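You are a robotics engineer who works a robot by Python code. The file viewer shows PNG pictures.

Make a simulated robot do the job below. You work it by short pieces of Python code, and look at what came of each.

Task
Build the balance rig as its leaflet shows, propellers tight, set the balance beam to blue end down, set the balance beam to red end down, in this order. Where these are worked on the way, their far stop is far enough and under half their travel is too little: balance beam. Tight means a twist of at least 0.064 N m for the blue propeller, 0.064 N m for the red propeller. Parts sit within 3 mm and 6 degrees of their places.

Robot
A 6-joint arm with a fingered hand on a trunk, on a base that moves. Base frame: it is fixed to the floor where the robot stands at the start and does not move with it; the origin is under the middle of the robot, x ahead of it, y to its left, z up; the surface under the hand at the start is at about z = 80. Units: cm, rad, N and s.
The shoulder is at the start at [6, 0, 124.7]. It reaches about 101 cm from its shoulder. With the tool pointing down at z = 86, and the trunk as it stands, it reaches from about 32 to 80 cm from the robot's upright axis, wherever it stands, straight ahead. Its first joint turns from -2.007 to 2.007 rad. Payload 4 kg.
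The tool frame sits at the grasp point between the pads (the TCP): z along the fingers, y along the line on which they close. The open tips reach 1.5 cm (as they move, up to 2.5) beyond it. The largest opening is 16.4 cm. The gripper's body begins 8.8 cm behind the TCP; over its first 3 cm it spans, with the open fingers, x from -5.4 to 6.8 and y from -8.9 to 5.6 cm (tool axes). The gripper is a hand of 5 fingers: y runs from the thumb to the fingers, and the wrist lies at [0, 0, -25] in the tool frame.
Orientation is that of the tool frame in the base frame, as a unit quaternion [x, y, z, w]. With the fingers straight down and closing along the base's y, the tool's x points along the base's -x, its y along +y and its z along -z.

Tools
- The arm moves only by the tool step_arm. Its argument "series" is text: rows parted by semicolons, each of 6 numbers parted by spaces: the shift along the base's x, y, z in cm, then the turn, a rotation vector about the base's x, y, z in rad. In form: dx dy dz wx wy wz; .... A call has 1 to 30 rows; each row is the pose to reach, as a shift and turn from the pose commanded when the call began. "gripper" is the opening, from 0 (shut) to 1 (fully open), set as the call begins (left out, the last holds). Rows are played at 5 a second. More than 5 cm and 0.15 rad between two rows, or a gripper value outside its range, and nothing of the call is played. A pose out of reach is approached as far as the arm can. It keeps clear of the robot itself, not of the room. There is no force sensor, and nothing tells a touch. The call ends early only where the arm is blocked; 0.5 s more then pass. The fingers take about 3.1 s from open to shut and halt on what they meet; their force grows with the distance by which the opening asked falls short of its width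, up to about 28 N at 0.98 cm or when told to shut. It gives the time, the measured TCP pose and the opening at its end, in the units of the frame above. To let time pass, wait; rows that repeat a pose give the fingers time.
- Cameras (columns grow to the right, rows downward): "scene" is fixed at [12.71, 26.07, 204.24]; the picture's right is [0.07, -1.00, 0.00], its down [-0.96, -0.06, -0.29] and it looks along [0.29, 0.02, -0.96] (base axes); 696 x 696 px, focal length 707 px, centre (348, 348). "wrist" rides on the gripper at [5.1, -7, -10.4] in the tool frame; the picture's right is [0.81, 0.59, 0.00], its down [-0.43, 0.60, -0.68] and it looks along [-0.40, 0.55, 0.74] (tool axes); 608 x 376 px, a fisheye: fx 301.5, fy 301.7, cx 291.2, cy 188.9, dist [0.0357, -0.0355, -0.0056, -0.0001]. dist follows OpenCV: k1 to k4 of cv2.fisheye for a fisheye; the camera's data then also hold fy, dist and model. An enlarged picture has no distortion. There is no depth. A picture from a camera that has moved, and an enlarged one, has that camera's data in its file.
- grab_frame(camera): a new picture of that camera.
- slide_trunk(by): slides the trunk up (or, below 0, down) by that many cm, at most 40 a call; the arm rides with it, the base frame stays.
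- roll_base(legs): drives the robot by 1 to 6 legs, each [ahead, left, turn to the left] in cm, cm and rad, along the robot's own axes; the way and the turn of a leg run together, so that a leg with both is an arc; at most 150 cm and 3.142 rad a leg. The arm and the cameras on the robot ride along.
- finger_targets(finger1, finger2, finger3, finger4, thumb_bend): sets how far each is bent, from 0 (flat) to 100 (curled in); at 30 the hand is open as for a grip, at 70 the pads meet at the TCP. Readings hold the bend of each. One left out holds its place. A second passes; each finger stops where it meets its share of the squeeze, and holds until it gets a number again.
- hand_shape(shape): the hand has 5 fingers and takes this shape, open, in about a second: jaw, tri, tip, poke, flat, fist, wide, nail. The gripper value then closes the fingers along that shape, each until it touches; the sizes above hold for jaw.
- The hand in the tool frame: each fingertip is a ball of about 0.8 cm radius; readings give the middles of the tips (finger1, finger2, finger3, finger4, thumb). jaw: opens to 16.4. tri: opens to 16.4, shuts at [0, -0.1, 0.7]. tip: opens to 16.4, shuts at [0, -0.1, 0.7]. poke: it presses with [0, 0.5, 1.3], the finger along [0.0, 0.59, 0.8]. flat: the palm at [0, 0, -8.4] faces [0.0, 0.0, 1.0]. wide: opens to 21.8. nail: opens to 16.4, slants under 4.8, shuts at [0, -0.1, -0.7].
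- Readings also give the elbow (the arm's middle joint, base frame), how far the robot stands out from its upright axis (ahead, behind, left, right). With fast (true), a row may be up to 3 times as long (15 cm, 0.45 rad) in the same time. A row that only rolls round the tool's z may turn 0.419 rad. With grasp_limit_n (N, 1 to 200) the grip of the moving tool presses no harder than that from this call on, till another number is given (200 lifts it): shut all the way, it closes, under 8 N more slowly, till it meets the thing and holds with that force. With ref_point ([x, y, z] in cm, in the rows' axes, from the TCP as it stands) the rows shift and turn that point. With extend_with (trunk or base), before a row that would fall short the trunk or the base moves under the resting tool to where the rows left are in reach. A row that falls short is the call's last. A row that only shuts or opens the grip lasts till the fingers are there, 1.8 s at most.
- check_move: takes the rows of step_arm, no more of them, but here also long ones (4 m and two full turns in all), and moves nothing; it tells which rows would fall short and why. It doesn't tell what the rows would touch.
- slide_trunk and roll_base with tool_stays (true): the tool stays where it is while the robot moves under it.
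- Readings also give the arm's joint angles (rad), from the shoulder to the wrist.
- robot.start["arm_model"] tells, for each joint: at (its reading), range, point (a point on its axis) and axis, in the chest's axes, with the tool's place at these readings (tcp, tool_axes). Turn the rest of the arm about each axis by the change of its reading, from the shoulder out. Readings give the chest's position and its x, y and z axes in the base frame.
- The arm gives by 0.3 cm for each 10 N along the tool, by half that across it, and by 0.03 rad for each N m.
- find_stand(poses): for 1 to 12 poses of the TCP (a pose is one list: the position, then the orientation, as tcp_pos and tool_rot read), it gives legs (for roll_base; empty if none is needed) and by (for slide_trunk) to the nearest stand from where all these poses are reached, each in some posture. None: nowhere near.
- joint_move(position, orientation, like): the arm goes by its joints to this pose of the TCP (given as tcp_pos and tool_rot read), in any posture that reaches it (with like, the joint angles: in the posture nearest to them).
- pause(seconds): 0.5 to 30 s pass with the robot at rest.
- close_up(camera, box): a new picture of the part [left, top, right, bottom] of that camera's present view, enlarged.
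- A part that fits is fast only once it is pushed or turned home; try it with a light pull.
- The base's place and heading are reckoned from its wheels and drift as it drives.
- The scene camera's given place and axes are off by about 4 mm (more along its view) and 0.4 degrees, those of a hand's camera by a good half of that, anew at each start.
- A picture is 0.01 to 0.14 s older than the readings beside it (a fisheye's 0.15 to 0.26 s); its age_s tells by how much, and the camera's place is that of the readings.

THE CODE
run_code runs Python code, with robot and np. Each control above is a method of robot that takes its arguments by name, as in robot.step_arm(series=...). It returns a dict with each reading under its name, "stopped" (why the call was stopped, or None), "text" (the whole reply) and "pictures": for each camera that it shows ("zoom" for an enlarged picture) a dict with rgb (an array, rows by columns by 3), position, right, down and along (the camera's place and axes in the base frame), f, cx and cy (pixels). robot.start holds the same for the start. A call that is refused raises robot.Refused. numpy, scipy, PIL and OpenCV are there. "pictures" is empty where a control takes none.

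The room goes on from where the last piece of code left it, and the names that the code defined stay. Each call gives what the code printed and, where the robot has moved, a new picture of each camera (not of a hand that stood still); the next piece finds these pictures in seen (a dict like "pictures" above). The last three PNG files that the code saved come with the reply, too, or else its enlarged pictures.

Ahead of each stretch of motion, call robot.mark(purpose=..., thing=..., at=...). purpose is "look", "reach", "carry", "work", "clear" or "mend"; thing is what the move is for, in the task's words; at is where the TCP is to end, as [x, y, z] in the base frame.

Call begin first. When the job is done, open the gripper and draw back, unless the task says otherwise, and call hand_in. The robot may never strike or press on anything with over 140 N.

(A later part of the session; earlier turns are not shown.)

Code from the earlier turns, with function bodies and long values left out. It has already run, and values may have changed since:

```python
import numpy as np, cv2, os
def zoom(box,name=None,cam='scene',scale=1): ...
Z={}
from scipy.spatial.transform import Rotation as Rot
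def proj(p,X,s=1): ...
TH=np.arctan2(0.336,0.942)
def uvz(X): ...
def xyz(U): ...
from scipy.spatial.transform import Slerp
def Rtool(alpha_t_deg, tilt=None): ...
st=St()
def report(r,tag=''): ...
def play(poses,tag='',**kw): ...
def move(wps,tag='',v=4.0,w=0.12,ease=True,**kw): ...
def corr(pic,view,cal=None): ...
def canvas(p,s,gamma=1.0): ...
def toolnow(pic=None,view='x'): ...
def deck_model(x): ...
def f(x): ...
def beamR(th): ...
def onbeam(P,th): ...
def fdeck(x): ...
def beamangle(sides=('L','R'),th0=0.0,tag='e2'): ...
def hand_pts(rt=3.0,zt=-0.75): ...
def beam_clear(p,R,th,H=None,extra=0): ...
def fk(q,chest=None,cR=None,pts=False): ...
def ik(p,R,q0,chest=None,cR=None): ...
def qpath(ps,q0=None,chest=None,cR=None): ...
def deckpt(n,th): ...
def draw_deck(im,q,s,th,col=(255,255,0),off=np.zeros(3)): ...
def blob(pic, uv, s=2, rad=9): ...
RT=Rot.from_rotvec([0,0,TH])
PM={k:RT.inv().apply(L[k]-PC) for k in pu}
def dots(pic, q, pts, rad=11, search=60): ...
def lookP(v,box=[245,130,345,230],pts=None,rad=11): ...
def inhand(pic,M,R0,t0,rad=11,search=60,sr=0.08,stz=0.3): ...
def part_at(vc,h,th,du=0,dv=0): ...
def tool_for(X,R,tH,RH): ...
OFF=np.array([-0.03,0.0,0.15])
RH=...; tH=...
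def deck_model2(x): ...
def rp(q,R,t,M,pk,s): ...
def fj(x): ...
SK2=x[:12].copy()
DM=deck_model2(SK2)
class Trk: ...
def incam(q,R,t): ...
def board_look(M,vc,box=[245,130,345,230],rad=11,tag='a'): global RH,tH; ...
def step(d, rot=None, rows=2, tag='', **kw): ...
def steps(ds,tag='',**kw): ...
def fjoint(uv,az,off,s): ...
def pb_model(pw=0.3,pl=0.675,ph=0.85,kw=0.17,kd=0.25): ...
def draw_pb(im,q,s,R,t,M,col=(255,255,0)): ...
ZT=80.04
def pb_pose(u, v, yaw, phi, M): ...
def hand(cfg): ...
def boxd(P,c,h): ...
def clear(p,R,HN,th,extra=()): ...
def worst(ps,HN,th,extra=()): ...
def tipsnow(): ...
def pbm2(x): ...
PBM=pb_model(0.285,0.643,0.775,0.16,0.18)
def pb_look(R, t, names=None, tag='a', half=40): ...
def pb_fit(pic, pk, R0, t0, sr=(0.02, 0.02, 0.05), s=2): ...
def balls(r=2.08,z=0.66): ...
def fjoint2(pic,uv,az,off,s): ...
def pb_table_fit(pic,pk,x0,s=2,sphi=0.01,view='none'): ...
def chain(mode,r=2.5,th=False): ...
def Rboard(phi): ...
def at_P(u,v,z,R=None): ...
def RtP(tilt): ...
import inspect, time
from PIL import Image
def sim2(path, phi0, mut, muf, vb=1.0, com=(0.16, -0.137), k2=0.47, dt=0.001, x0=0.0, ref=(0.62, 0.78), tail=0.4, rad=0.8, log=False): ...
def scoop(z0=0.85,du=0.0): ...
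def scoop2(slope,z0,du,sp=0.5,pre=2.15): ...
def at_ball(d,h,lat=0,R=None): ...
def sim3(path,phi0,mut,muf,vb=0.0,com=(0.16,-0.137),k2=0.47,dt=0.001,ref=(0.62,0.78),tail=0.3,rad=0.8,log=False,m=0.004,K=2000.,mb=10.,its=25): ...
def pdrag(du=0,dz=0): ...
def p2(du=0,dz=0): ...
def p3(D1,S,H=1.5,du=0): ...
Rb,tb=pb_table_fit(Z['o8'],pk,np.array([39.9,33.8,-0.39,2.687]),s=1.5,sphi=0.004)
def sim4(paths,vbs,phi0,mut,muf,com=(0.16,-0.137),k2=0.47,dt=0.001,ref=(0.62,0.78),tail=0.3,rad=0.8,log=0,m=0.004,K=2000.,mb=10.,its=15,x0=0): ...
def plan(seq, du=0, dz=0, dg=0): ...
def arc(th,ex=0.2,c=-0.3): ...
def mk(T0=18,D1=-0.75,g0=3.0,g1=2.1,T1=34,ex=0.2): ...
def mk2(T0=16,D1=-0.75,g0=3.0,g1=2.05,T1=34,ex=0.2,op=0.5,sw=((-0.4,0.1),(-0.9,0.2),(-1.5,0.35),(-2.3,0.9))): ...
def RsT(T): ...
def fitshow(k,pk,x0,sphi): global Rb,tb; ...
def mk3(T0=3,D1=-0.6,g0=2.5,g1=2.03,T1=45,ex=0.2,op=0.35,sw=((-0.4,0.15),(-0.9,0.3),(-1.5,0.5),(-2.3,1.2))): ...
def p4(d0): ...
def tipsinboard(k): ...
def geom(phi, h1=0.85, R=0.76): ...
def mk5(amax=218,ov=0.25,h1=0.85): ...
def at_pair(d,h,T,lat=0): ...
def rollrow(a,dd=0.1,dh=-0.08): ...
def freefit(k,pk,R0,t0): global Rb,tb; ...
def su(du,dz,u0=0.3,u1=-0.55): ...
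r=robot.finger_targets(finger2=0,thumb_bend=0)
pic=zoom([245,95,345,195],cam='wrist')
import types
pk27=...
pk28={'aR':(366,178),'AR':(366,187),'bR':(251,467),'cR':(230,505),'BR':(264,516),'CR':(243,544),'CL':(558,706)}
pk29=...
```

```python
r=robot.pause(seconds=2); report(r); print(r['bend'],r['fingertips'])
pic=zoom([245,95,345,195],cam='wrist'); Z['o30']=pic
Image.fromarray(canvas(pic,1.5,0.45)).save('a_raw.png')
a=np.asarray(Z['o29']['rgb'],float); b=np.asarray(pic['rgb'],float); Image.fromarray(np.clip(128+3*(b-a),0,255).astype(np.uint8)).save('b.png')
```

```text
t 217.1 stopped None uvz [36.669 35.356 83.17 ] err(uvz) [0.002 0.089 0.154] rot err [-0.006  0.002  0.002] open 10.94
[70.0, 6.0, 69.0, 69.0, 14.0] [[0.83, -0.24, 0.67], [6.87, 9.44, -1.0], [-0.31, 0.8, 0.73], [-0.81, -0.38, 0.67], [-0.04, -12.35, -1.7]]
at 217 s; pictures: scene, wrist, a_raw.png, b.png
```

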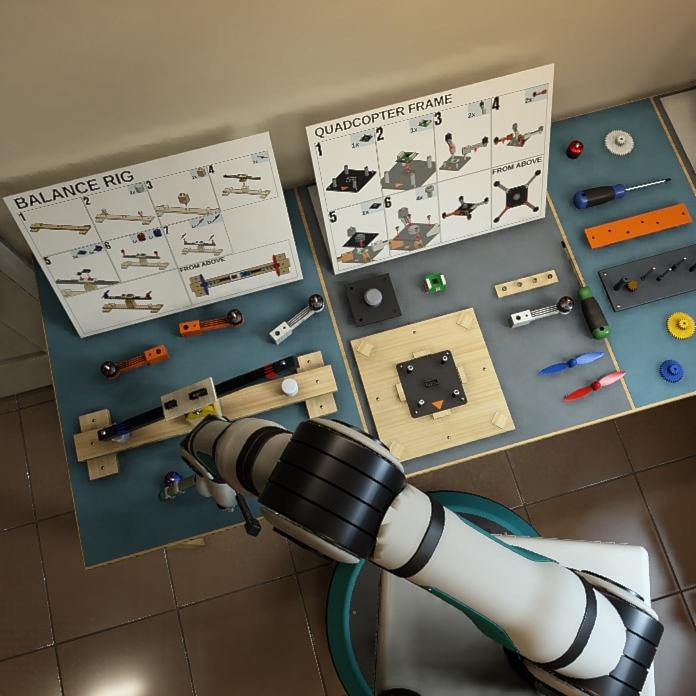

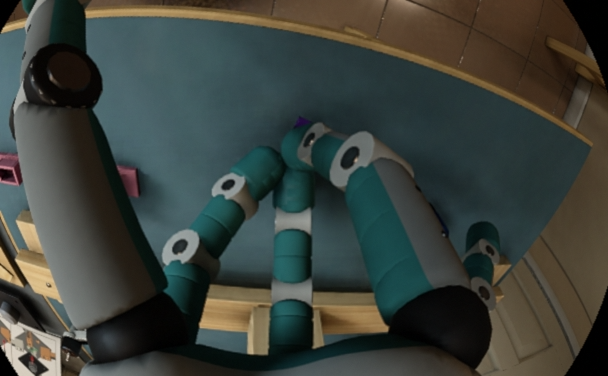

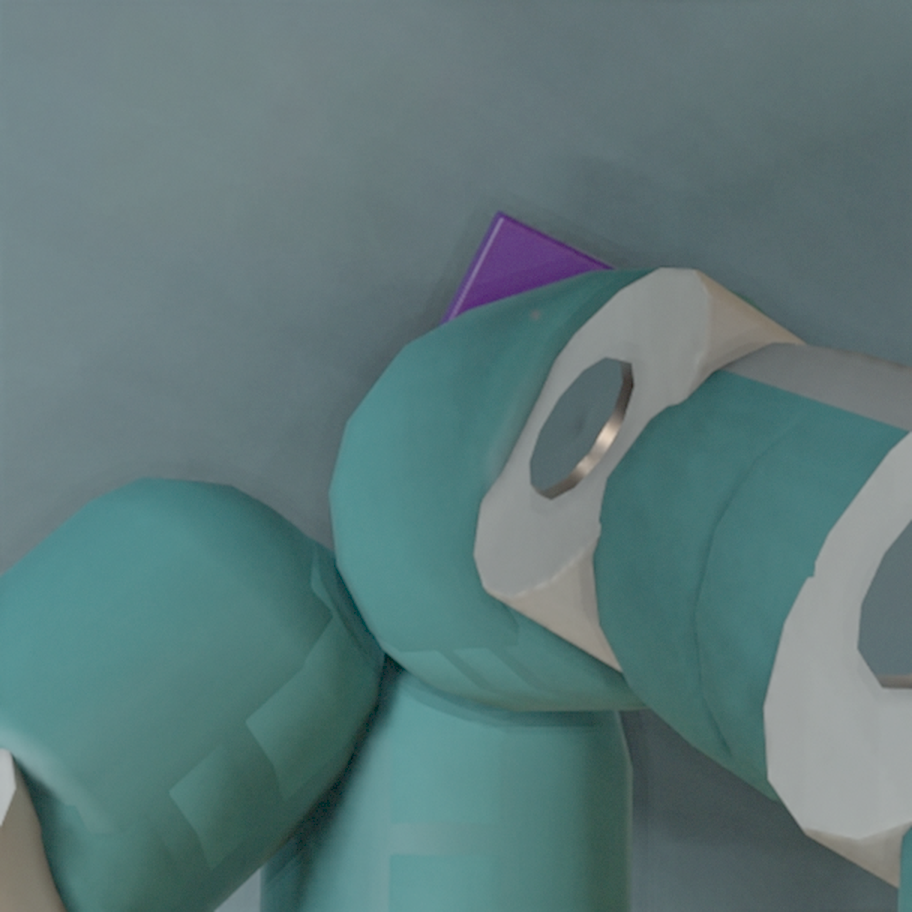

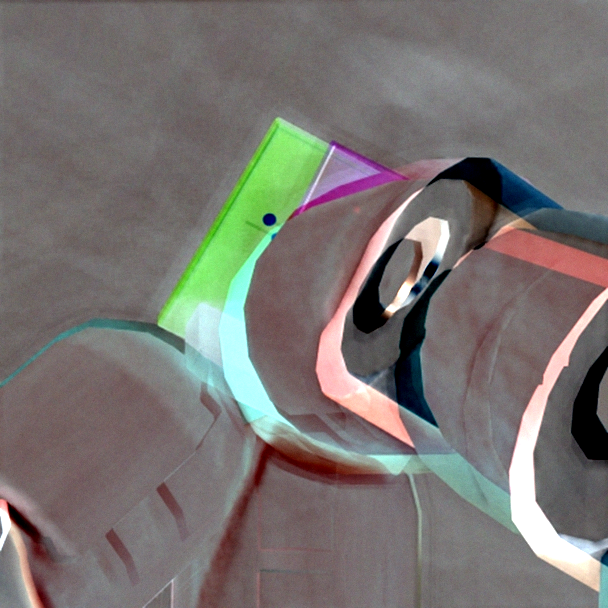

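```python
print(tH,RH.as_rotvec(),(RH).as_matrix().round(3))
for l in st.log:
    if 95<l[3]['time']<125: print(l[0],l[3]['time'],uvz(l[1]).round(2),uvz(np.array(l[3]['tcp_pos'])-l[1]).round(2),l[3]['opening'],l[3].get('shape'),np.array(l[3]['fingertips'])[[1,2,4]].tolist())
zoom([200,440,270,510],'b.png')
```

```text
[ 0.2   -0.126 -1.354] [ 2.239  2.203 -0.005] [[ 0.016  1.    -0.002]
 [ 1.    -0.016 -0.003]
 [-0.003 -0.002 -1.   ]]
centre 95.5 [40.81 16.52 80.6 ] [-0.16  0.14  0.21] 4.2 nail [[1.76, 2.32, -0.83], [-1.68, 2.37, -0.73], [0.02, -2.92, -0.66]]
close 97.2 [40.81 16.52 80.6 ] [-0.17  0.11  0.18] 1.93 nail [[0.86, 1.41, -0.95], [-0.65, 1.39, -0.93], [-0.01, -1.62, -0.96]]
spread 98.1 [40.81 16.52 80.6 ] [-0.24 -0.01  0.15] 9.82 fingers [[0.86, 1.41, -0.95], [-0.65, 1.39, -0.93], [-0.01, -1.62, -0.96]]
hover small socket 101.8 [50.67 41.59 94.68] [-0.14  0.06  0.08] 9.91 fingers [[0.67, 1.38, -1.01], [-0.65, 1.39, -0.93], [0.04, -1.55, -0.74]]
over socket 102.5 [50.76 41.31 94.33] [-0.08  0.1   0.14] 9.91 fingers [[0.67, 1.38, -1.01], [-0.65, 1.39, -0.93], [0.04, -1.55, -0.74]]
engage 103.3 [50.8  41.04 93.98] [-0.12  0.03  0.33] 9.91 fingers [[0.67, 1.38, -1.01], [-0.65, 1.39, -0.93], [0.04, -1.64, -0.83]]
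slide in 103.9 [50.8  41.16 93.88] [-0.12 -0.05  0.4 ] 9.91 fingers [[0.67, 1.38, -1.01], [-0.65, 1.39, -0.93], [0.04, -1.64, -0.83]]
ease 104.5 [50.8  41.24 94.11] [-0.13  0.09  0.23] 9.91 fingers [[0.67, 1.38, -1.01], [-0.65, 1.39, -0.93], [0.04, -1.64, -0.83]]
ease 105.1 [50.8  41.31 94.3 ] [-0.14 -0.14  0.14] 9.91 fingers [[0.67, 1.38, -1.01], [-0.65, 1.39, -0.93], [0.03, -1.62, -0.74]]
engage 106.1 [50.81 41.23 93.85] [0.01 0.08 0.39] 9.91 fingers [[0.67, 1.38, -1.01], [-0.65, 1.39, -0.93], [0.03, -1.62, -0.74]]
draw u 106.8 [50.47 41.16 93.93] [0.1  0.04 0.27] 9.91 fingers [[0.67, 1.38, -1.01], [-0.7, 1.44, -0.97], [0.03, -1.62, -0.74]]
push 107.6 [50.63 40.83 93.19] [0.06 0.15 0.59] 9.97 fingers [[0.61, 1.06, -1.1], [-0.64, 1.16, -1.12], [-0.03, -1.22, -1.08]]
rise 109.7 [50.62 42.59 97.88] [-0.18  0.12  0.12] 3.56 nail [[1.46, 2.12, -0.76], [-1.54, 2.02, -0.78], [-0.01, -2.56, -0.81]]
shape 111.0 [50.62 42.59 97.88] [-0.17  0.09  0.1 ] 10.28 fingers [[1.17, 1.66, -0.54], [-1.24, 1.63, -0.63], [0.0, -1.76, -0.38]]
above fallen 116.0 [58.6 46.6 98.5] [ 0.08 -0.01  0.11] 9.73 fingers [[1.54, 2.13, 0.62], [-1.69, 2.14, 0.64], [0.0, -2.58, 0.69]]
shape 117.6 [58.6 46.6 98.5] [-0.05 -0.02  0.11] 9.73 fingers [[1.54, 2.13, 0.62], [-1.69, 2.14, 0.64], [0.0, -2.58, 0.69]]
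hover fallen 119.2 [58.3 45.9 85. ] [-0.1  -0.23  0.08] 9.73 fingers [[1.54, 2.13, 0.62], [-1.69, 2.14, 0.64], [0.0, -2.58, 0.69]]
down fallen 120.7 [57.9  45.14 81.46] [-0.05 -0.02  0.33] 9.73 fingers [[1.51, 1.99, 0.69], [-1.69, 2.14, 0.64], [0.02, -2.58, 0.6]]
adjust 121.4 [57.86 45.01 81.36] [0.08 0.08 0.25] 9.73 fingers [[1.44, 2.17, 0.72], [-1.69, 2.14, 0.64], [0.02, -2.58, 0.6]]
pinch 122.7 [57.86 45.01 81.36] [-0.11 -0.03  0.23] 9.84 fingers [[1.3, 1.81, 0.57], [-1.56, 2.09, 0.68], [0.06, -1.81, 0.53]]
lift 124.9 [58.16 45.71 84.76] [-0.12 -0.03  0.12] 9.82 fingers [[1.14, 1.74, 0.74], [-1.56, 2.14, 0.71], [0.02, -2.07, 0.64]]
at 217 s; pictures: b.png
```

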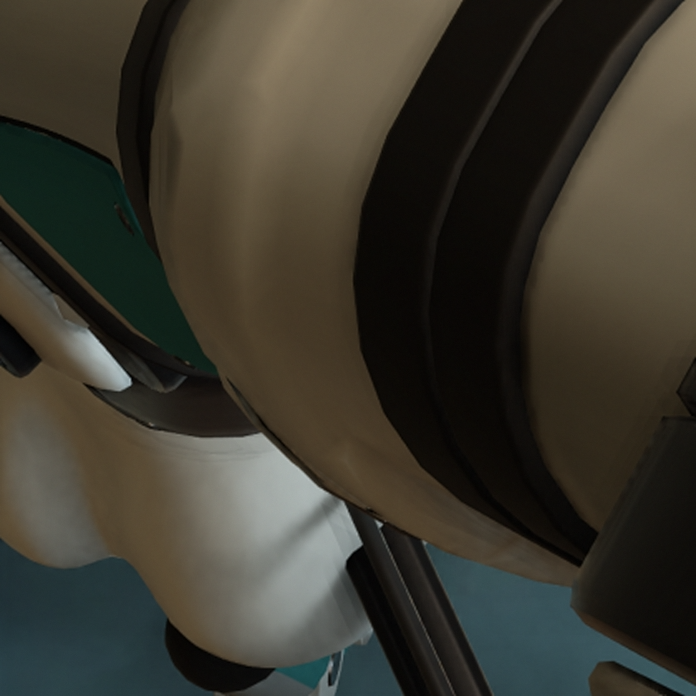

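```python
robot.mark(purpose='reach',thing='purple board',at=list(map(float,st.p+[0,0,2.6])))
r=move([(st.p+[0,0,2.6],st.R)],'up',v=1.5,ease=False)
r=robot.hand_shape(shape='nail'); report(r); print(r['fingertips'])
w=robot.grab_frame(camera='wrist')['pictures']['wrist']; c=proj(corr(w,'none'),xyz([35.9,35.8,80.9]))
pic=zoom([int(c[0]-40),int(c[1]-40),int(c[0]+40),int(c[1]+40)],cam='wrist'); Z['o31']=pic
Image.fromarray(canvas(pic,1.5,0.45)).save('a_raw.png')
```

```text
up t 217.9 stopped None uvz [36.597 35.243 85.83 ] err(uvz) [-0.069 -0.023  0.214] rot err [-0.003  0.003  0.   ] open 10.95
 t 218.8 stopped None uvz [36.585 35.237 85.82 ] err(uvz) [-0.082 -0.03   0.204] rot err [-0.003  0.003  0.002] open 15.48
[[11.04, -3.56, -0.95], [5.1, 7.15, 0.73], [-5.0, 6.92, 0.66], [-10.92, -3.43, -0.79], [-0.04, -8.76, 0.73]]
at 219 s; pictures: scene, wrist, a_raw.png
```

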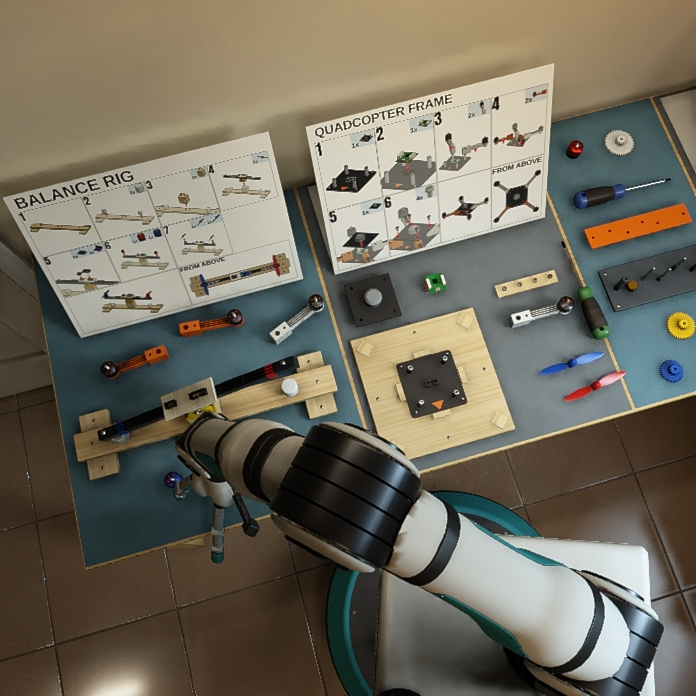

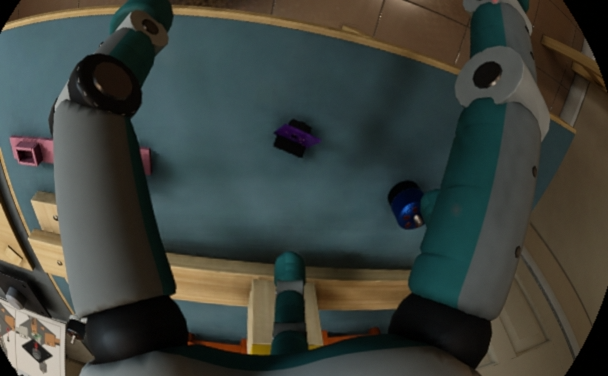

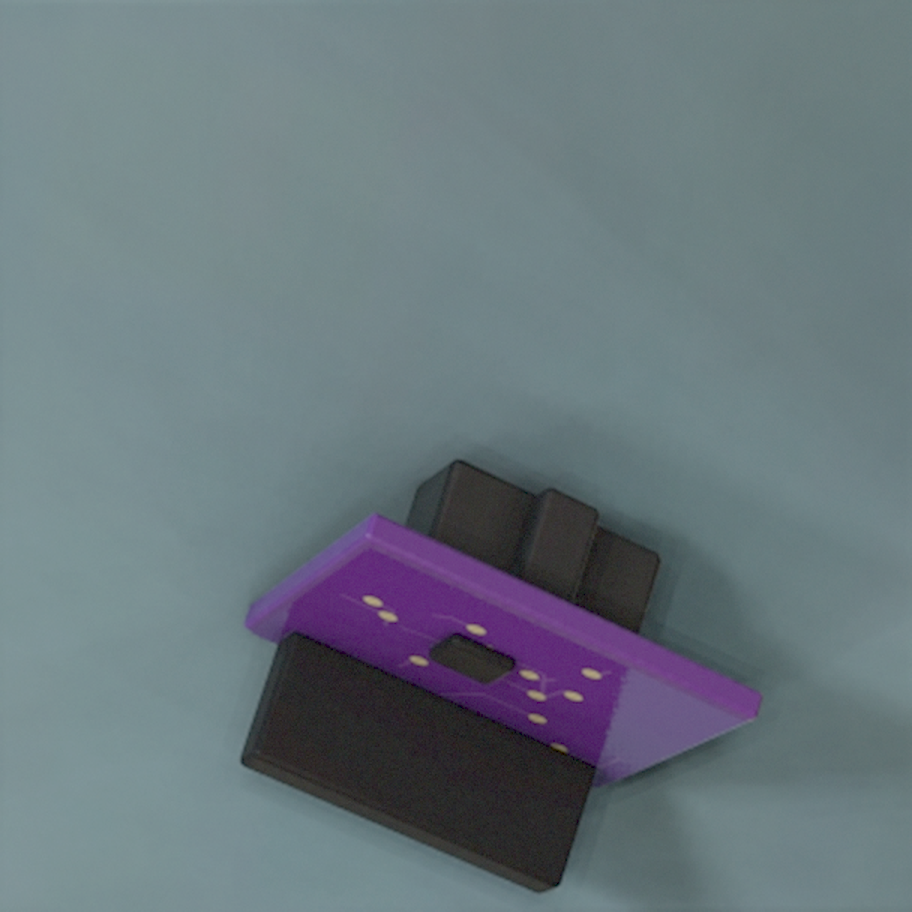

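```python
pk={'aR':(376,513),'AR':(367,533),'aL':(762,695),'AL':(757,715),'dR':(251,606),'DR':(246,624),'GR':(459,459),'ER':(417,490),'GL':(661,554),'FR':(551,488),'FL':(600,512),'CR':(241,763),'BR':(255,756),'bR':(297,632),'BL':(559,884),'CL':(541,892)}
fitshow('o31',pk,[36.0,36.0,-0.25,np.radians(313)],0.01)
yb=(RT.inv()*Rb).apply([0,1,0]); yb=float(np.arctan2(-yb[0],yb[1])); EXb=Rot.from_rotvec([0,0,TH+yb]).apply([1,0,0]); EYb=Rot.from_rotvec([0,0,TH+yb]).apply([0,1,0])
Bm=Rb.apply([-0.98,0,0])+tb; print('A',uvz(Bm),np.degrees(yb)); Bm[2]=ZT
mid=np.array([0,-2.92,-0.7]); Rs=Rtool(np.degrees(yb))
ps=at_ball(0.4,2.75); print(uvz(ps[0]))
HN=hand({'f1':('flat',),'f4':('flat',),'f2':('nail',2.9),'f3':('nail',2.9),'th':('nail',2.9,True)})
EX=[('blueb',(40.5,24,81.2),(1.4,2.2,1.1)),('motor',(40.77,45.7,81.7),(1.4,1.4,1.7))]
print(clear(*at_ball(0.7,2.2),HN,-0.358,EX)); print(clear(*at_ball(-0.5,1.6),HN,-0.358,EX)); print(clear(*at_ball(-3.0,1.0),HN,-0.358,EX))
```

```text
board [37.036 36.2   -0.287  5.472 -0.044] [-16.466 313.544] res 7.5
B [2.06 1.18] ball rel [-2.39 -1.11  4.25]
C [2.24 1.21] ball rel [-2.57 -1.13  4.44]
ball in board [-4.195 -0.77   1.881]
A [36.367 36.383 81.601] -16.46608539930983
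[39.551 35.442 82.09 ]
{'beam': (4.3, 'lobe'), 'deck': (3.9, 'lobe'), 'sock': (5.3, 'lobe'), 'pegs': (12.0, 'f1'), 'post': (0.8, 'f2'), 'plank': (2.1, 'f2'), 'feet': (8.3, 'f1'), 'stops': (7.0, 'f3'), 'blueb': (4.1, 'f3'), 'motor': (-0.9, 'f1')}
{'beam': (5.5, 'lobe'), 'deck': (5.1, 'lobe'), 'sock': (6.5, 'lobe'), 'pegs': (12.7, 'body'), 'post': (1.9, 'f2'), 'plank': (2.8, 'f2'), 'feet': (8.7, 'f1'), 'stops': (8.0, 'f3'), 'blueb': (4.0, 'f3'), 'motor': (0.1, 'f1')}
{'beam': (7.8, 'f2'), 'deck': (7.4, 'lobe'), 'sock': (8.9, 'lobe'), 'pegs': (14.6, 'body'), 'post': (4.3, 'f2'), 'plank': (4.7, 'f2'), 'feet': (9.9, 'f1'), 'stops': (10.3, 'f3'), 'blueb': (4.3, 'f3'), 'motor': (2.5, 'f1')}
at 219 s; pictures: a.png
```

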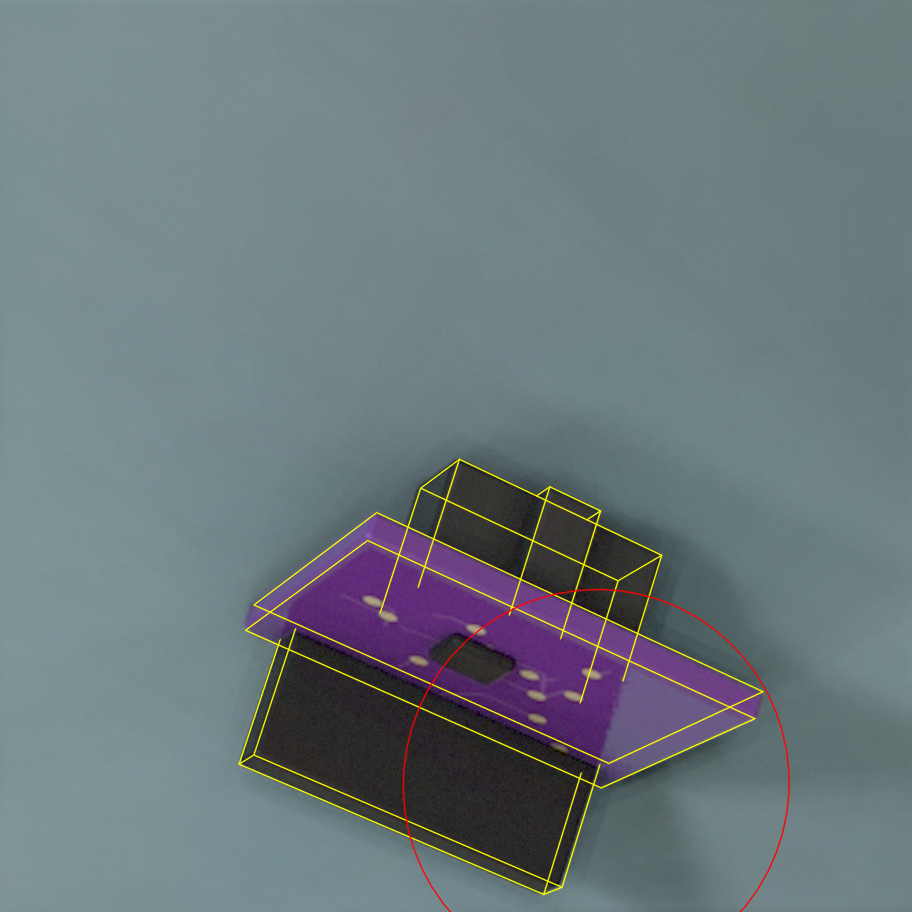

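```python
Rs=Rtool(2); ps=at_ball(0.4,2.75)
print(clear(*at_ball(0.7,2.2),HN,-0.358,EX)); print(clear(*at_ball(-0.5,1.6),HN,-0.358,EX))
robot.mark(purpose='mend',thing='purple board',at=list(map(float,ps[0])))
r=move([(st.p+xyz([0.6,0.3,0]),Rtool(15)),(ps[0]+[0,0,1.6]-0.6*EXb,Rtool(4)),ps],'pre',v=0.9,w=0.1,gripper=0.26)
print(r['fingertips'])
w=robot.grab_frame(camera='wrist')['pictures']['wrist']; c=proj(corr(w,'none'),tb)
pic=zoom([int(c[0]-50),int(c[1]-50),int(c[0]+50),int(c[1]+50)],cam='wrist'); Z['o32']=pic
im=canvas(pic,1.5,0.45); Image.fromarray(im).save('a_raw.png'); draw_pb(im,corr(pic,'none'),1.5,Rb,tb,PBM); Image.fromarray(im).save('a.png')
```

```text
{'beam': (4.0, 'lobe'), 'deck': (3.3, 'lobe'), 'sock': (4.8, 'lobe'), 'pegs': (12.6, 'f2'), 'post': (1.7, 'f2'), 'plank': (2.6, 'f3'), 'feet': (8.4, 'f4'), 'stops': (8.3, 'f3'), 'blueb': (1.6, 'f4'), 'motor': (2.4, 'f1')}
{'beam': (5.2, 'lobe'), 'deck': (4.6, 'lobe'), 'sock': (6.0, 'lobe'), 'pegs': (12.8, 'f2'), 'post': (2.9, 'f2'), 'plank': (3.4, 'f3'), 'feet': (9.5, 'f4'), 'stops': (9.1, 'f3'), 'blueb': (2.6, 'f4'), 'motor': (3.2, 'f2')}
pre t 222.0 stopped None uvz [39.555 36.301 82.04 ] err(uvz) [-0.114 -0.07  -0.05 ] rot err [-0.004 -0.001 -0.   ] open 4.19
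[[11.25, -3.6, -0.97], [1.63, 2.19, -0.85], [-1.62, 2.23, -0.93], [-10.87, -3.61, -0.87], [-0.06, -2.91, -0.83]]
at 222 s; pictures: scene, wrist, a_raw.png, a.png
```

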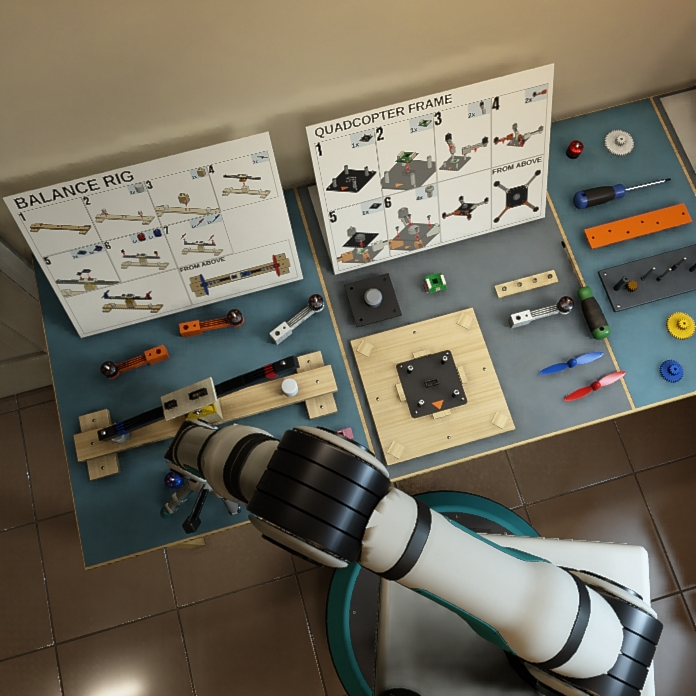

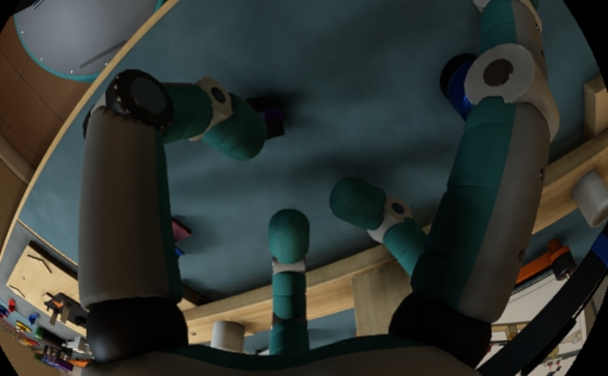

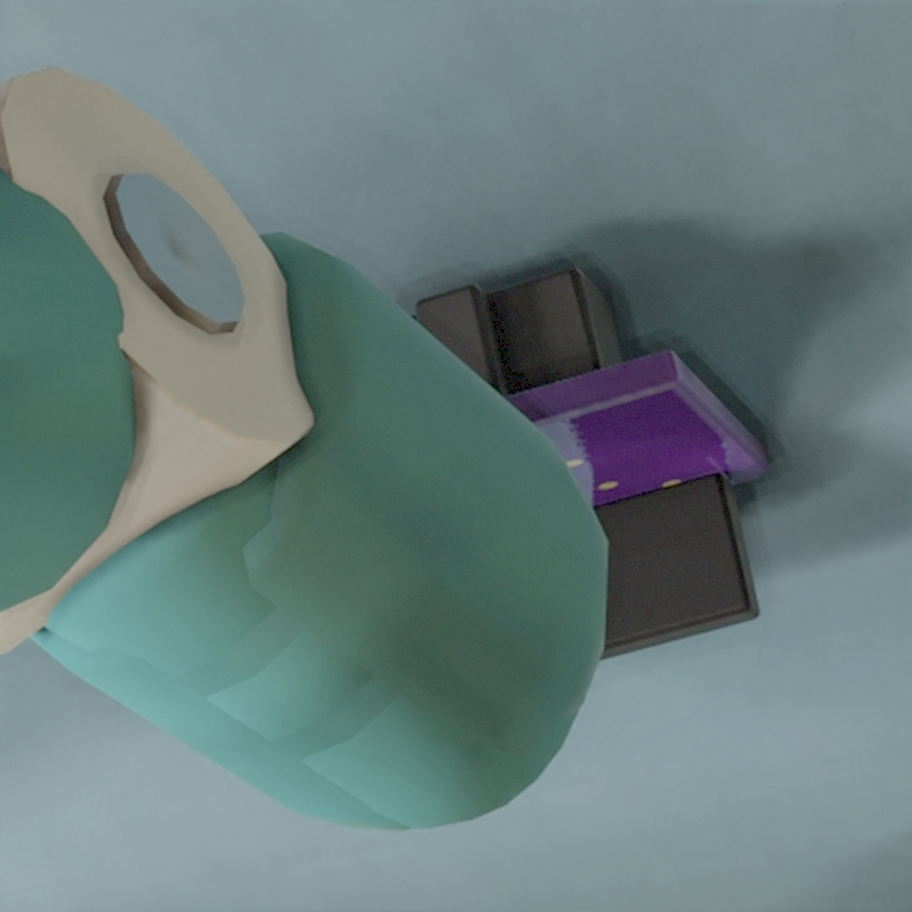

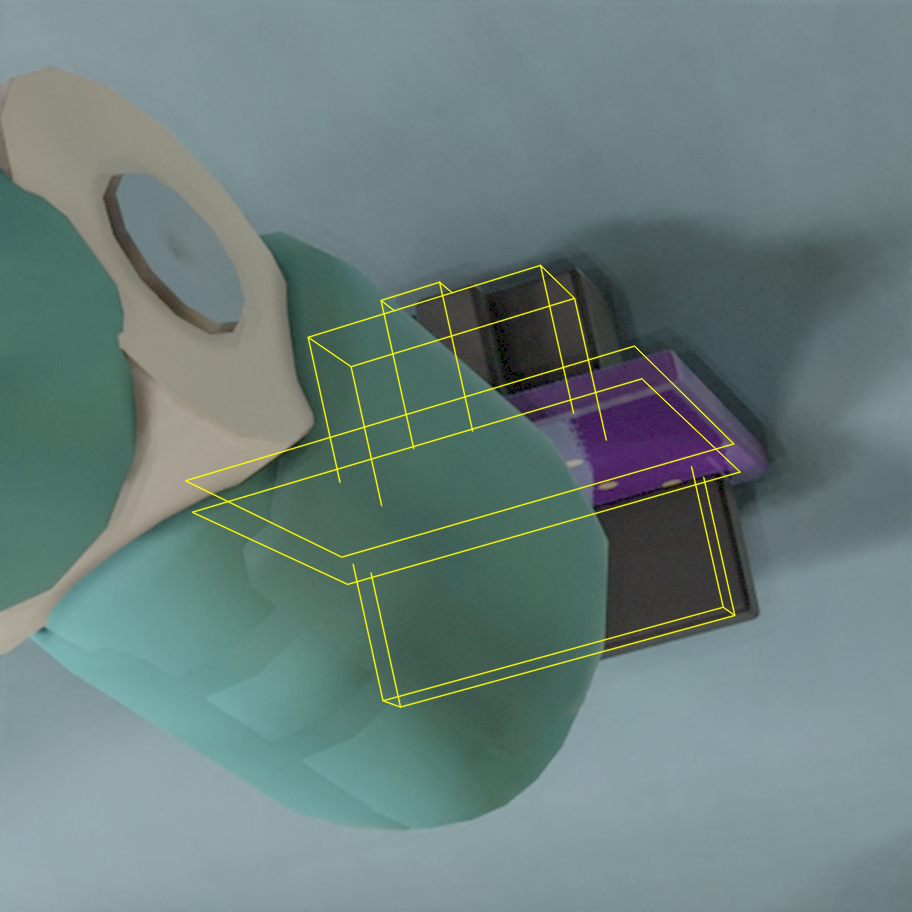

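```python
for off in(0.9,1.1,1.3): print(off,fjoint2(Z['o32'],(178,250),np.radians(270),off,1.5))
mid=np.array([0,-2.91,-0.8])
pk={'aL':(672,349),'AL':(679,382),'dL':(764,448),'DL':(769,472),'GL':(578,267),'EL':(608,303),'FL':(473,285),'FR':(416,301),'CL':(761,615),'BL':(749,608),'bL':(719,475)}
fitshow('o32',pk,[37.0,36.3,-0.29,np.radians(313)],0.01)
tp,tR=toolnow(Z['o32'],'none'); A_=Rb.apply([-0.98,0,0])+tb; C=tp+tR.apply(mid); print('A',np.round([(A_-Bm)@EXb,(A_-Bm)@EYb,A_[2]-ZT],2),'ball',np.round([(C-Bm)@EXb,(C-Bm)@EYb,C[2]-ZT],2))
```

```text
0.9 [ 5.14 -1.54]
1.1 [ 5.23 -1.95]
1.3 [ 5.32 -2.37]
board [37.138 36.299 -0.3    5.471 -0.066] [-17.192 313.45 ] res 6.3
B [1.72 0.15] ball rel [-1.26 -0.13  1.89]
C [1.9  0.14] ball rel [-1.44 -0.13  2.08]
ball in board [-1.621 -0.145  1.164]
A [0.06 0.17 1.56] ball [0.46 0.02 2.83]
at 222 s; pictures: a.png
```

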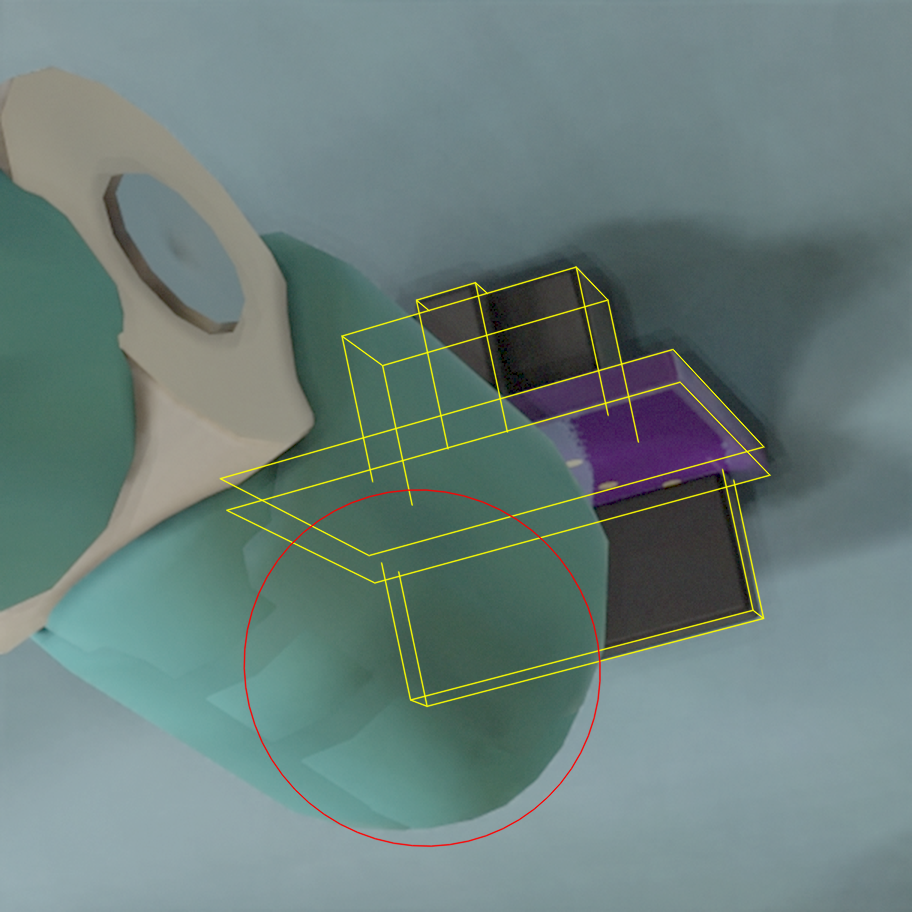

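```python
rows=[at_ball(d,h,0.13) for d,h in [(0.45,2.5),(0.42,2.25),(0.2,2.05),(-0.1,1.87),(-0.35,1.72),(-0.45,1.63)]]
robot.mark(purpose='mend',thing='purple board',at=list(map(float,rows[-1][0])))
r=play(rows,'stand'); print(r['fingertips'])
pic=zoom([215,70,315,170],cam='wrist'); Z['o33']=pic
Image.fromarray(canvas(pic,1.5,0.45)).save('a_raw.png')
```

```text
stand t 223.6 stopped None uvz [38.794 36.7   81.   ] err(uvz) [-0.086 -0.037  0.13 ] rot err [-0.004 -0.001 -0.   ] open 4.2
[[11.3, -3.63, -1.13], [1.71, 2.39, -0.63], [-1.71, 2.3, -0.75], [-10.87, -3.5, -0.77], [-0.06, -2.91, -0.83]]
at 224 s; pictures: scene, wrist, a_raw.png
```

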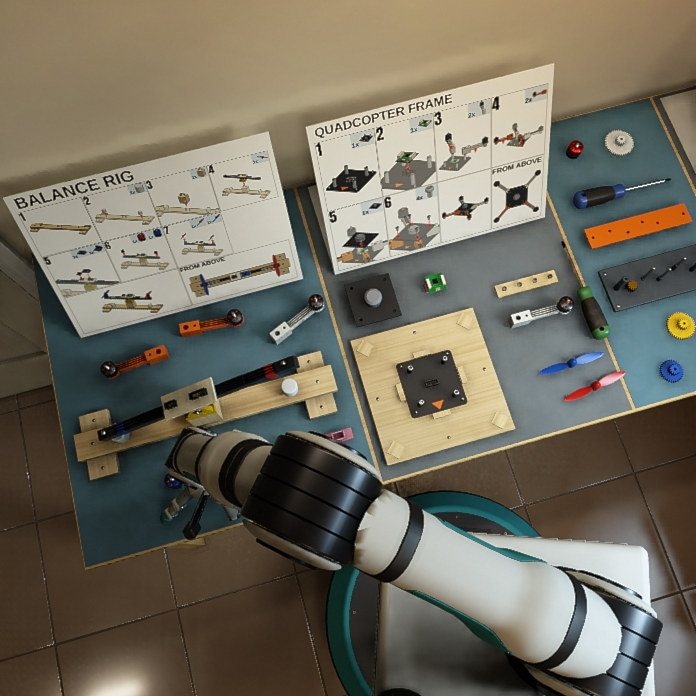

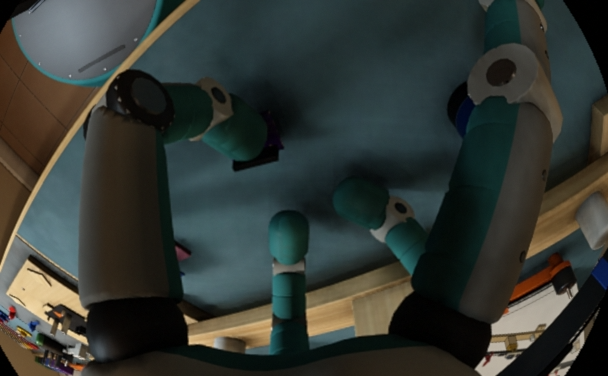

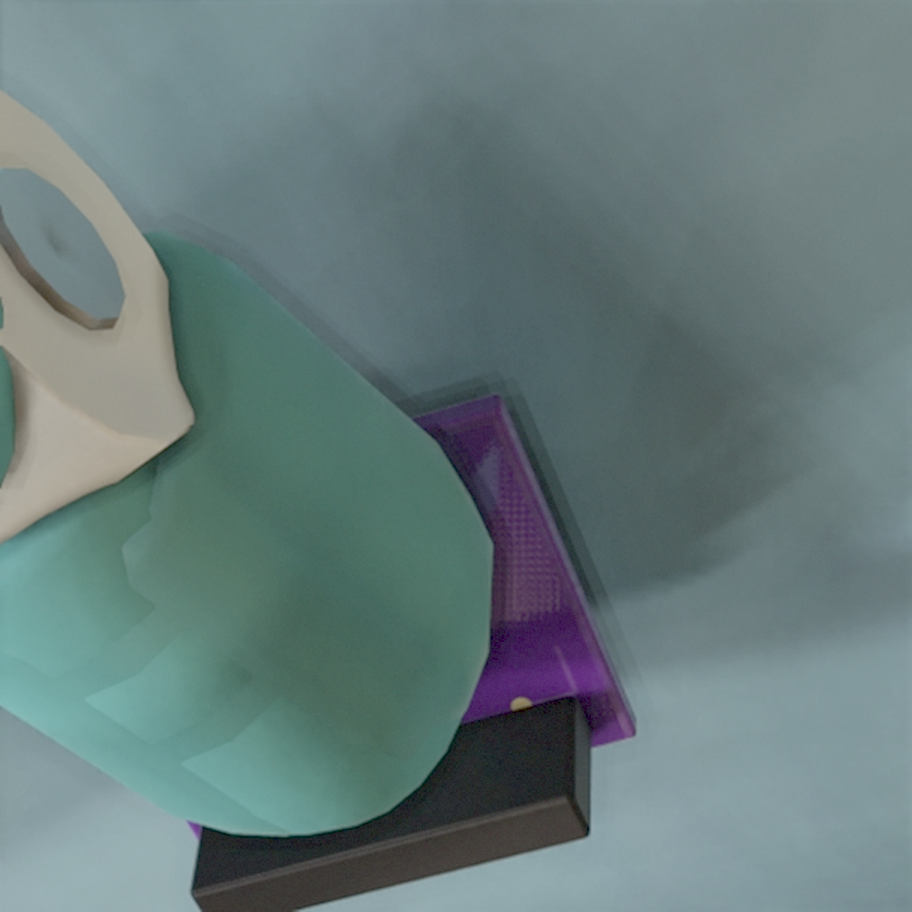

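```python
pk={'aL':(502,394),'AL':(497,410),'dL':(637,733),'DL':(632,737),'bL':(574,696),'cL':(590,735),'BL':(570,795),'CL':(589,833),'BR':(192,893)}
fitshow('o33',pk,[36.3,36.6,-0.3,0.0],0.01)
yb=(RT.inv()*Rb).apply([0,1,0]); yb=float(np.arctan2(-yb[0],yb[1])); EXb=Rot.from_rotvec([0,0,TH+yb]).apply([1,0,0]); EYb=Rot.from_rotvec([0,0,TH+yb]).apply([0,1,0])
Rg=Rtool(np.degrees(yb)); pg=tb+0.15*EXb; pg[2]=ZT+0.935-0.64-0.12
print(uvz(tb),np.degrees(yb),uvz(pg),clear(pg,Rg,HN,-0.358,EX))
robot.mark(purpose='reach',thing='purple board',at=list(map(float,pg)))
sl=Slerp([0,1],Rot.concatenate([st.R,Rg]))
r=move([(st.p+[0,0,0.55]-0.2*EXb,st.R),(pg+[0,0,1.25]+0.9*EXb,sl(0.7)),(pg+[0,0,0.8]+0.1*EXb,Rg),(pg,Rg)],'grip pose',v=0.8,w=0.1)
print(r['fingertips'])
pic=zoom([245,115,345,215],cam='wrist'); Z['o34']=pic
Image.fromarray(canvas(pic,1.5,0.45)).save('a_raw.png')
```

```text
board [36.346 36.601 -0.287 -0.014 -0.128] [-16.464  -0.791] res 7.5
B [0.48 0.25] ball rel [-1.04  0.07  0.  ]
C [0.74 0.25] ball rel [-1.3   0.07  0.01]
ball in board [-0.416  0.066  0.767]
[36.288 36.666 80.979] -16.463730247077187 [36.432 36.623 80.215] {'beam': (7.7, 'f2'), 'deck': (7.3, 'lobe'), 'sock': (8.8, 'lobe'), 'pegs': (14.6, 'body'), 'post': (4.2, 'f2'), 'plank': (4.5, 'f2'), 'feet': (9.7, 'f1'), 'stops': (10.3, 'f3'), 'blueb': (4.4, 'f3'), 'motor': (2.3, 'f1')}
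grip pose t 225.5 stopped None uvz [36.414 36.636 80.51 ] err(uvz) [-0.018  0.013  0.295] rot err [-0.004  0.003 -0.   ] open 4.2
[[11.3, -3.63, -1.13], [1.71, 2.39, -0.63], [-1.71, 2.3, -0.75], [-10.87, -3.5, -0.77], [-0.06, -2.91, -0.83]]
at 226 s; pictures: scene, wrist, a.png, a_raw.png
```

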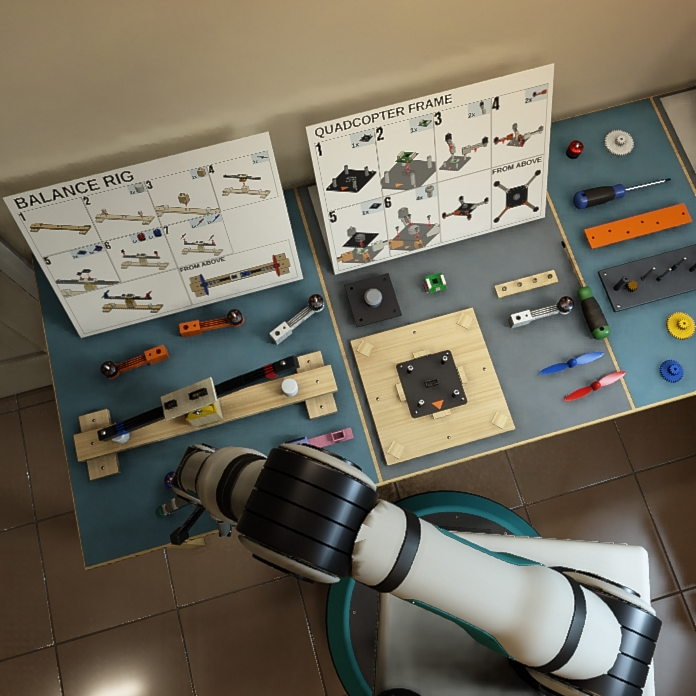

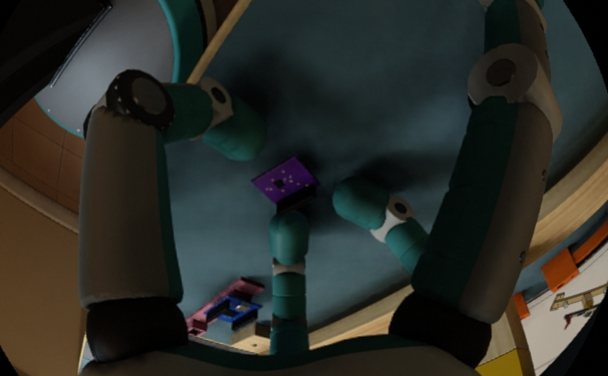

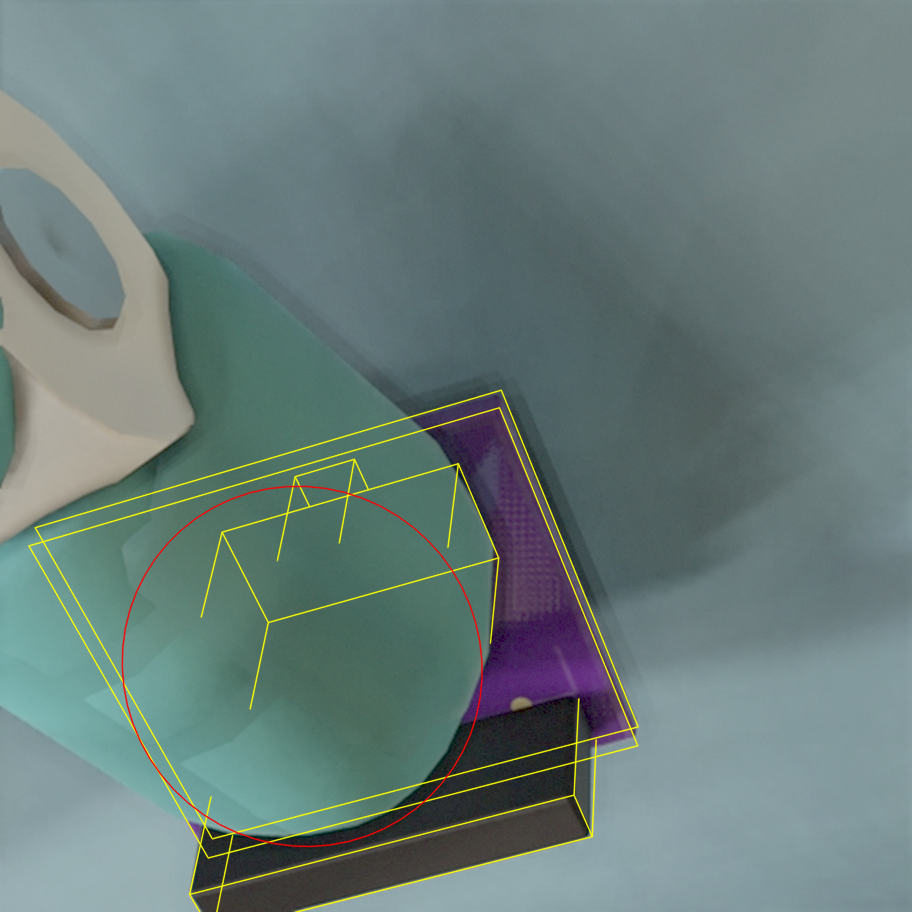

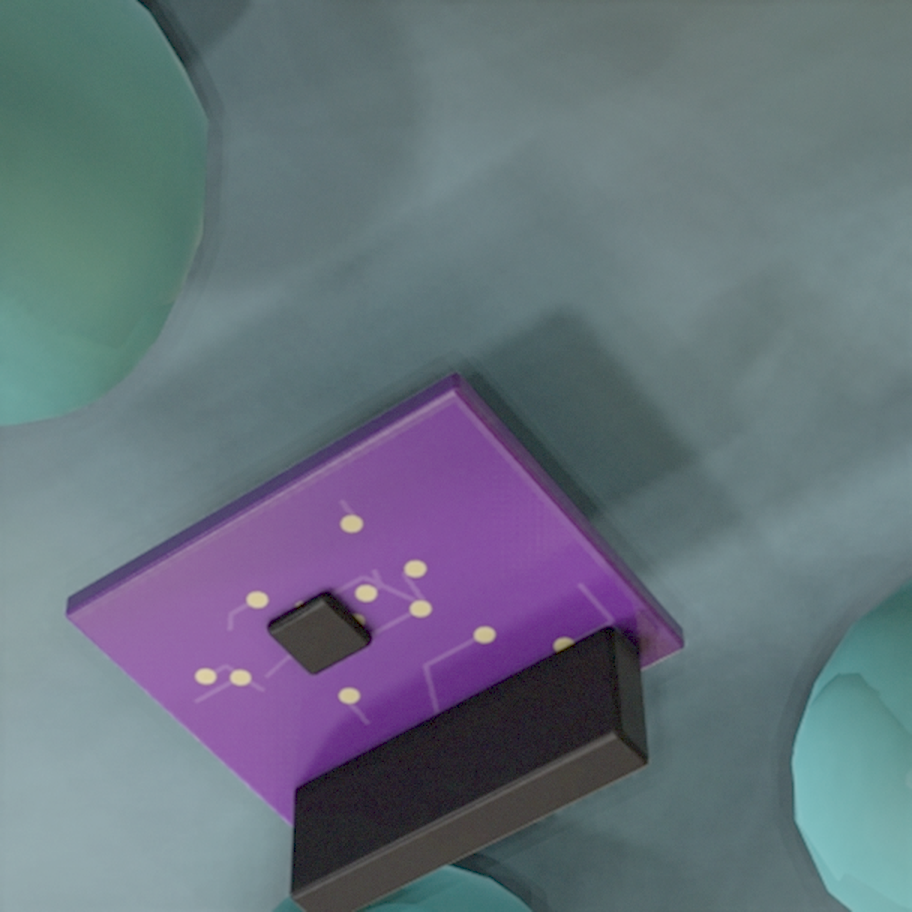

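```python
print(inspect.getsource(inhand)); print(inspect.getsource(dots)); print(PM)
tH0,RH0=tH.copy(),RH
tp,tR=toolnow(Z['o34'],'none')
pic=zoom([245,130,345,230],cam='wrist')
tH,RH=inhand(pic,PM,tR.inv()*Rb,tR.inv().apply(tb-tp),11)
print(tH,(RH*RH0.inv()).as_rotvec(), 'PCB top height',(tp+tR.apply(tH))[2]-ZT)
print([k for k in Z if not k.startswith('o')])
```

```text
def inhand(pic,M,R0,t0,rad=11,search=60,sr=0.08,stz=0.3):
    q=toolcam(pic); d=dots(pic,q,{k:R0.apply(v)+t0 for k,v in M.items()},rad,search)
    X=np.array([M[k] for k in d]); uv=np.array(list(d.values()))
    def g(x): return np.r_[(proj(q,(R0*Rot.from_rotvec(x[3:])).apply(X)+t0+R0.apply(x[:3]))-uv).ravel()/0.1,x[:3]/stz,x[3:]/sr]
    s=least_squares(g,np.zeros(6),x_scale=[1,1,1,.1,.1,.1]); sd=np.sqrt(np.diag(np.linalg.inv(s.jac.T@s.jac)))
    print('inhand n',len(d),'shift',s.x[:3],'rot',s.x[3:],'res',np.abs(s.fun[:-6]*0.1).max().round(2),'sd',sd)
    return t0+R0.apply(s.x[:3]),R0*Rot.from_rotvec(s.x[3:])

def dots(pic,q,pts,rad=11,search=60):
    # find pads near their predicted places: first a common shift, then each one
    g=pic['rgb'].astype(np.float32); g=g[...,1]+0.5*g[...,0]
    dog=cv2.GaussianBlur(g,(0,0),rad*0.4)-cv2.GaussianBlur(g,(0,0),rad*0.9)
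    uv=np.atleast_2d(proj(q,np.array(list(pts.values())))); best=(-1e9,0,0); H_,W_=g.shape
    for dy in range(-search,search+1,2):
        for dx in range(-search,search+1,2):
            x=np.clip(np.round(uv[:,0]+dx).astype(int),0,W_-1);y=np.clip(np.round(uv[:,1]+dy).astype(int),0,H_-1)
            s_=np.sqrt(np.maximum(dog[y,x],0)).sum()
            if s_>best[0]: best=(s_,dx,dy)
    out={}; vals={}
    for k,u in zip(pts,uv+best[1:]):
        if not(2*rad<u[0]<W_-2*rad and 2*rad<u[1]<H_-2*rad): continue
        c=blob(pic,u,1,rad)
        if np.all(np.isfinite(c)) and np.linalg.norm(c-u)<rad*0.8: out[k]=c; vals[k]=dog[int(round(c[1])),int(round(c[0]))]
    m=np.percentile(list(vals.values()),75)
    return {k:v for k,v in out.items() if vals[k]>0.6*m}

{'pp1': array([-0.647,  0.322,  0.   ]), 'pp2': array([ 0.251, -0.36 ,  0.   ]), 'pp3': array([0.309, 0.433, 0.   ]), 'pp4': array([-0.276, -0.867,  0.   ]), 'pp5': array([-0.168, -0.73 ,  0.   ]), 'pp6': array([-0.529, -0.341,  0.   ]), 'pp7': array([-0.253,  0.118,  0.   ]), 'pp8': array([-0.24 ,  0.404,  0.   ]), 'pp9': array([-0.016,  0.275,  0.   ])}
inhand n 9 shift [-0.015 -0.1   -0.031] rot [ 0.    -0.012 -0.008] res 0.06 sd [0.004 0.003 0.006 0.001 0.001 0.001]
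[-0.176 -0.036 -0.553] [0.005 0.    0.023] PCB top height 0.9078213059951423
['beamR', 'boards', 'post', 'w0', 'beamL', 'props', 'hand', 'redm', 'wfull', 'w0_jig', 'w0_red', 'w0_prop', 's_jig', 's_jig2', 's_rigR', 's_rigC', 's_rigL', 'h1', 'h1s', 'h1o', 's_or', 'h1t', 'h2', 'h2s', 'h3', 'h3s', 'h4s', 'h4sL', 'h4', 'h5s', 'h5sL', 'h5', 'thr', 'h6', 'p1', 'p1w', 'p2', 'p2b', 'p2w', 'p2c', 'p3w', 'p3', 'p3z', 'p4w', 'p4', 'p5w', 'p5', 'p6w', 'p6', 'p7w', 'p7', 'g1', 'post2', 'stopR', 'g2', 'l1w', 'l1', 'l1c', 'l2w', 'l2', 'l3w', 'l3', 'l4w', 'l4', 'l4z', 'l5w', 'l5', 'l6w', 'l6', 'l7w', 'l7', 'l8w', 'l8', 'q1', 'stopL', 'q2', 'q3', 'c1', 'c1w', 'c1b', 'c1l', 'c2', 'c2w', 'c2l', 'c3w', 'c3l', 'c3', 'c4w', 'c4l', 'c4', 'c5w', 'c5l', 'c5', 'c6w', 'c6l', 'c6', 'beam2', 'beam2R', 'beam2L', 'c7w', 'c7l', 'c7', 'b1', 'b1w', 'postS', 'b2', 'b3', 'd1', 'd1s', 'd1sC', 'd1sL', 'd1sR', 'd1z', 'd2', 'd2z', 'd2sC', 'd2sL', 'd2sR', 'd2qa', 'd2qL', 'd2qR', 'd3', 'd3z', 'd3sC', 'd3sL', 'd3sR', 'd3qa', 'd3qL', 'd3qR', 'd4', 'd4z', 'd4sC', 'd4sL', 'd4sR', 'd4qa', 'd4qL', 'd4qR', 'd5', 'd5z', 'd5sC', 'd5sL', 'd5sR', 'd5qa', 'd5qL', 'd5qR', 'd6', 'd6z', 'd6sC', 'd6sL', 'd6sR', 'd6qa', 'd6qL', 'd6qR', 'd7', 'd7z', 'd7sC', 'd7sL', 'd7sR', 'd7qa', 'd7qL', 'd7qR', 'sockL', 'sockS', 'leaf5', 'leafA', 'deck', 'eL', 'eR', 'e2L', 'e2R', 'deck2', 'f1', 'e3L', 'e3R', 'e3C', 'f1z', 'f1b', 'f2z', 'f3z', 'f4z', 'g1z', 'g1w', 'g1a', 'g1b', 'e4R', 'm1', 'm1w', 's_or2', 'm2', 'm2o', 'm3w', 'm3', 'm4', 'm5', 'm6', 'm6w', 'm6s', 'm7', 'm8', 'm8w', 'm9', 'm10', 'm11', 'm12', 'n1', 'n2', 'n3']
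at 226 s; pictures: 594_zoom.png
```

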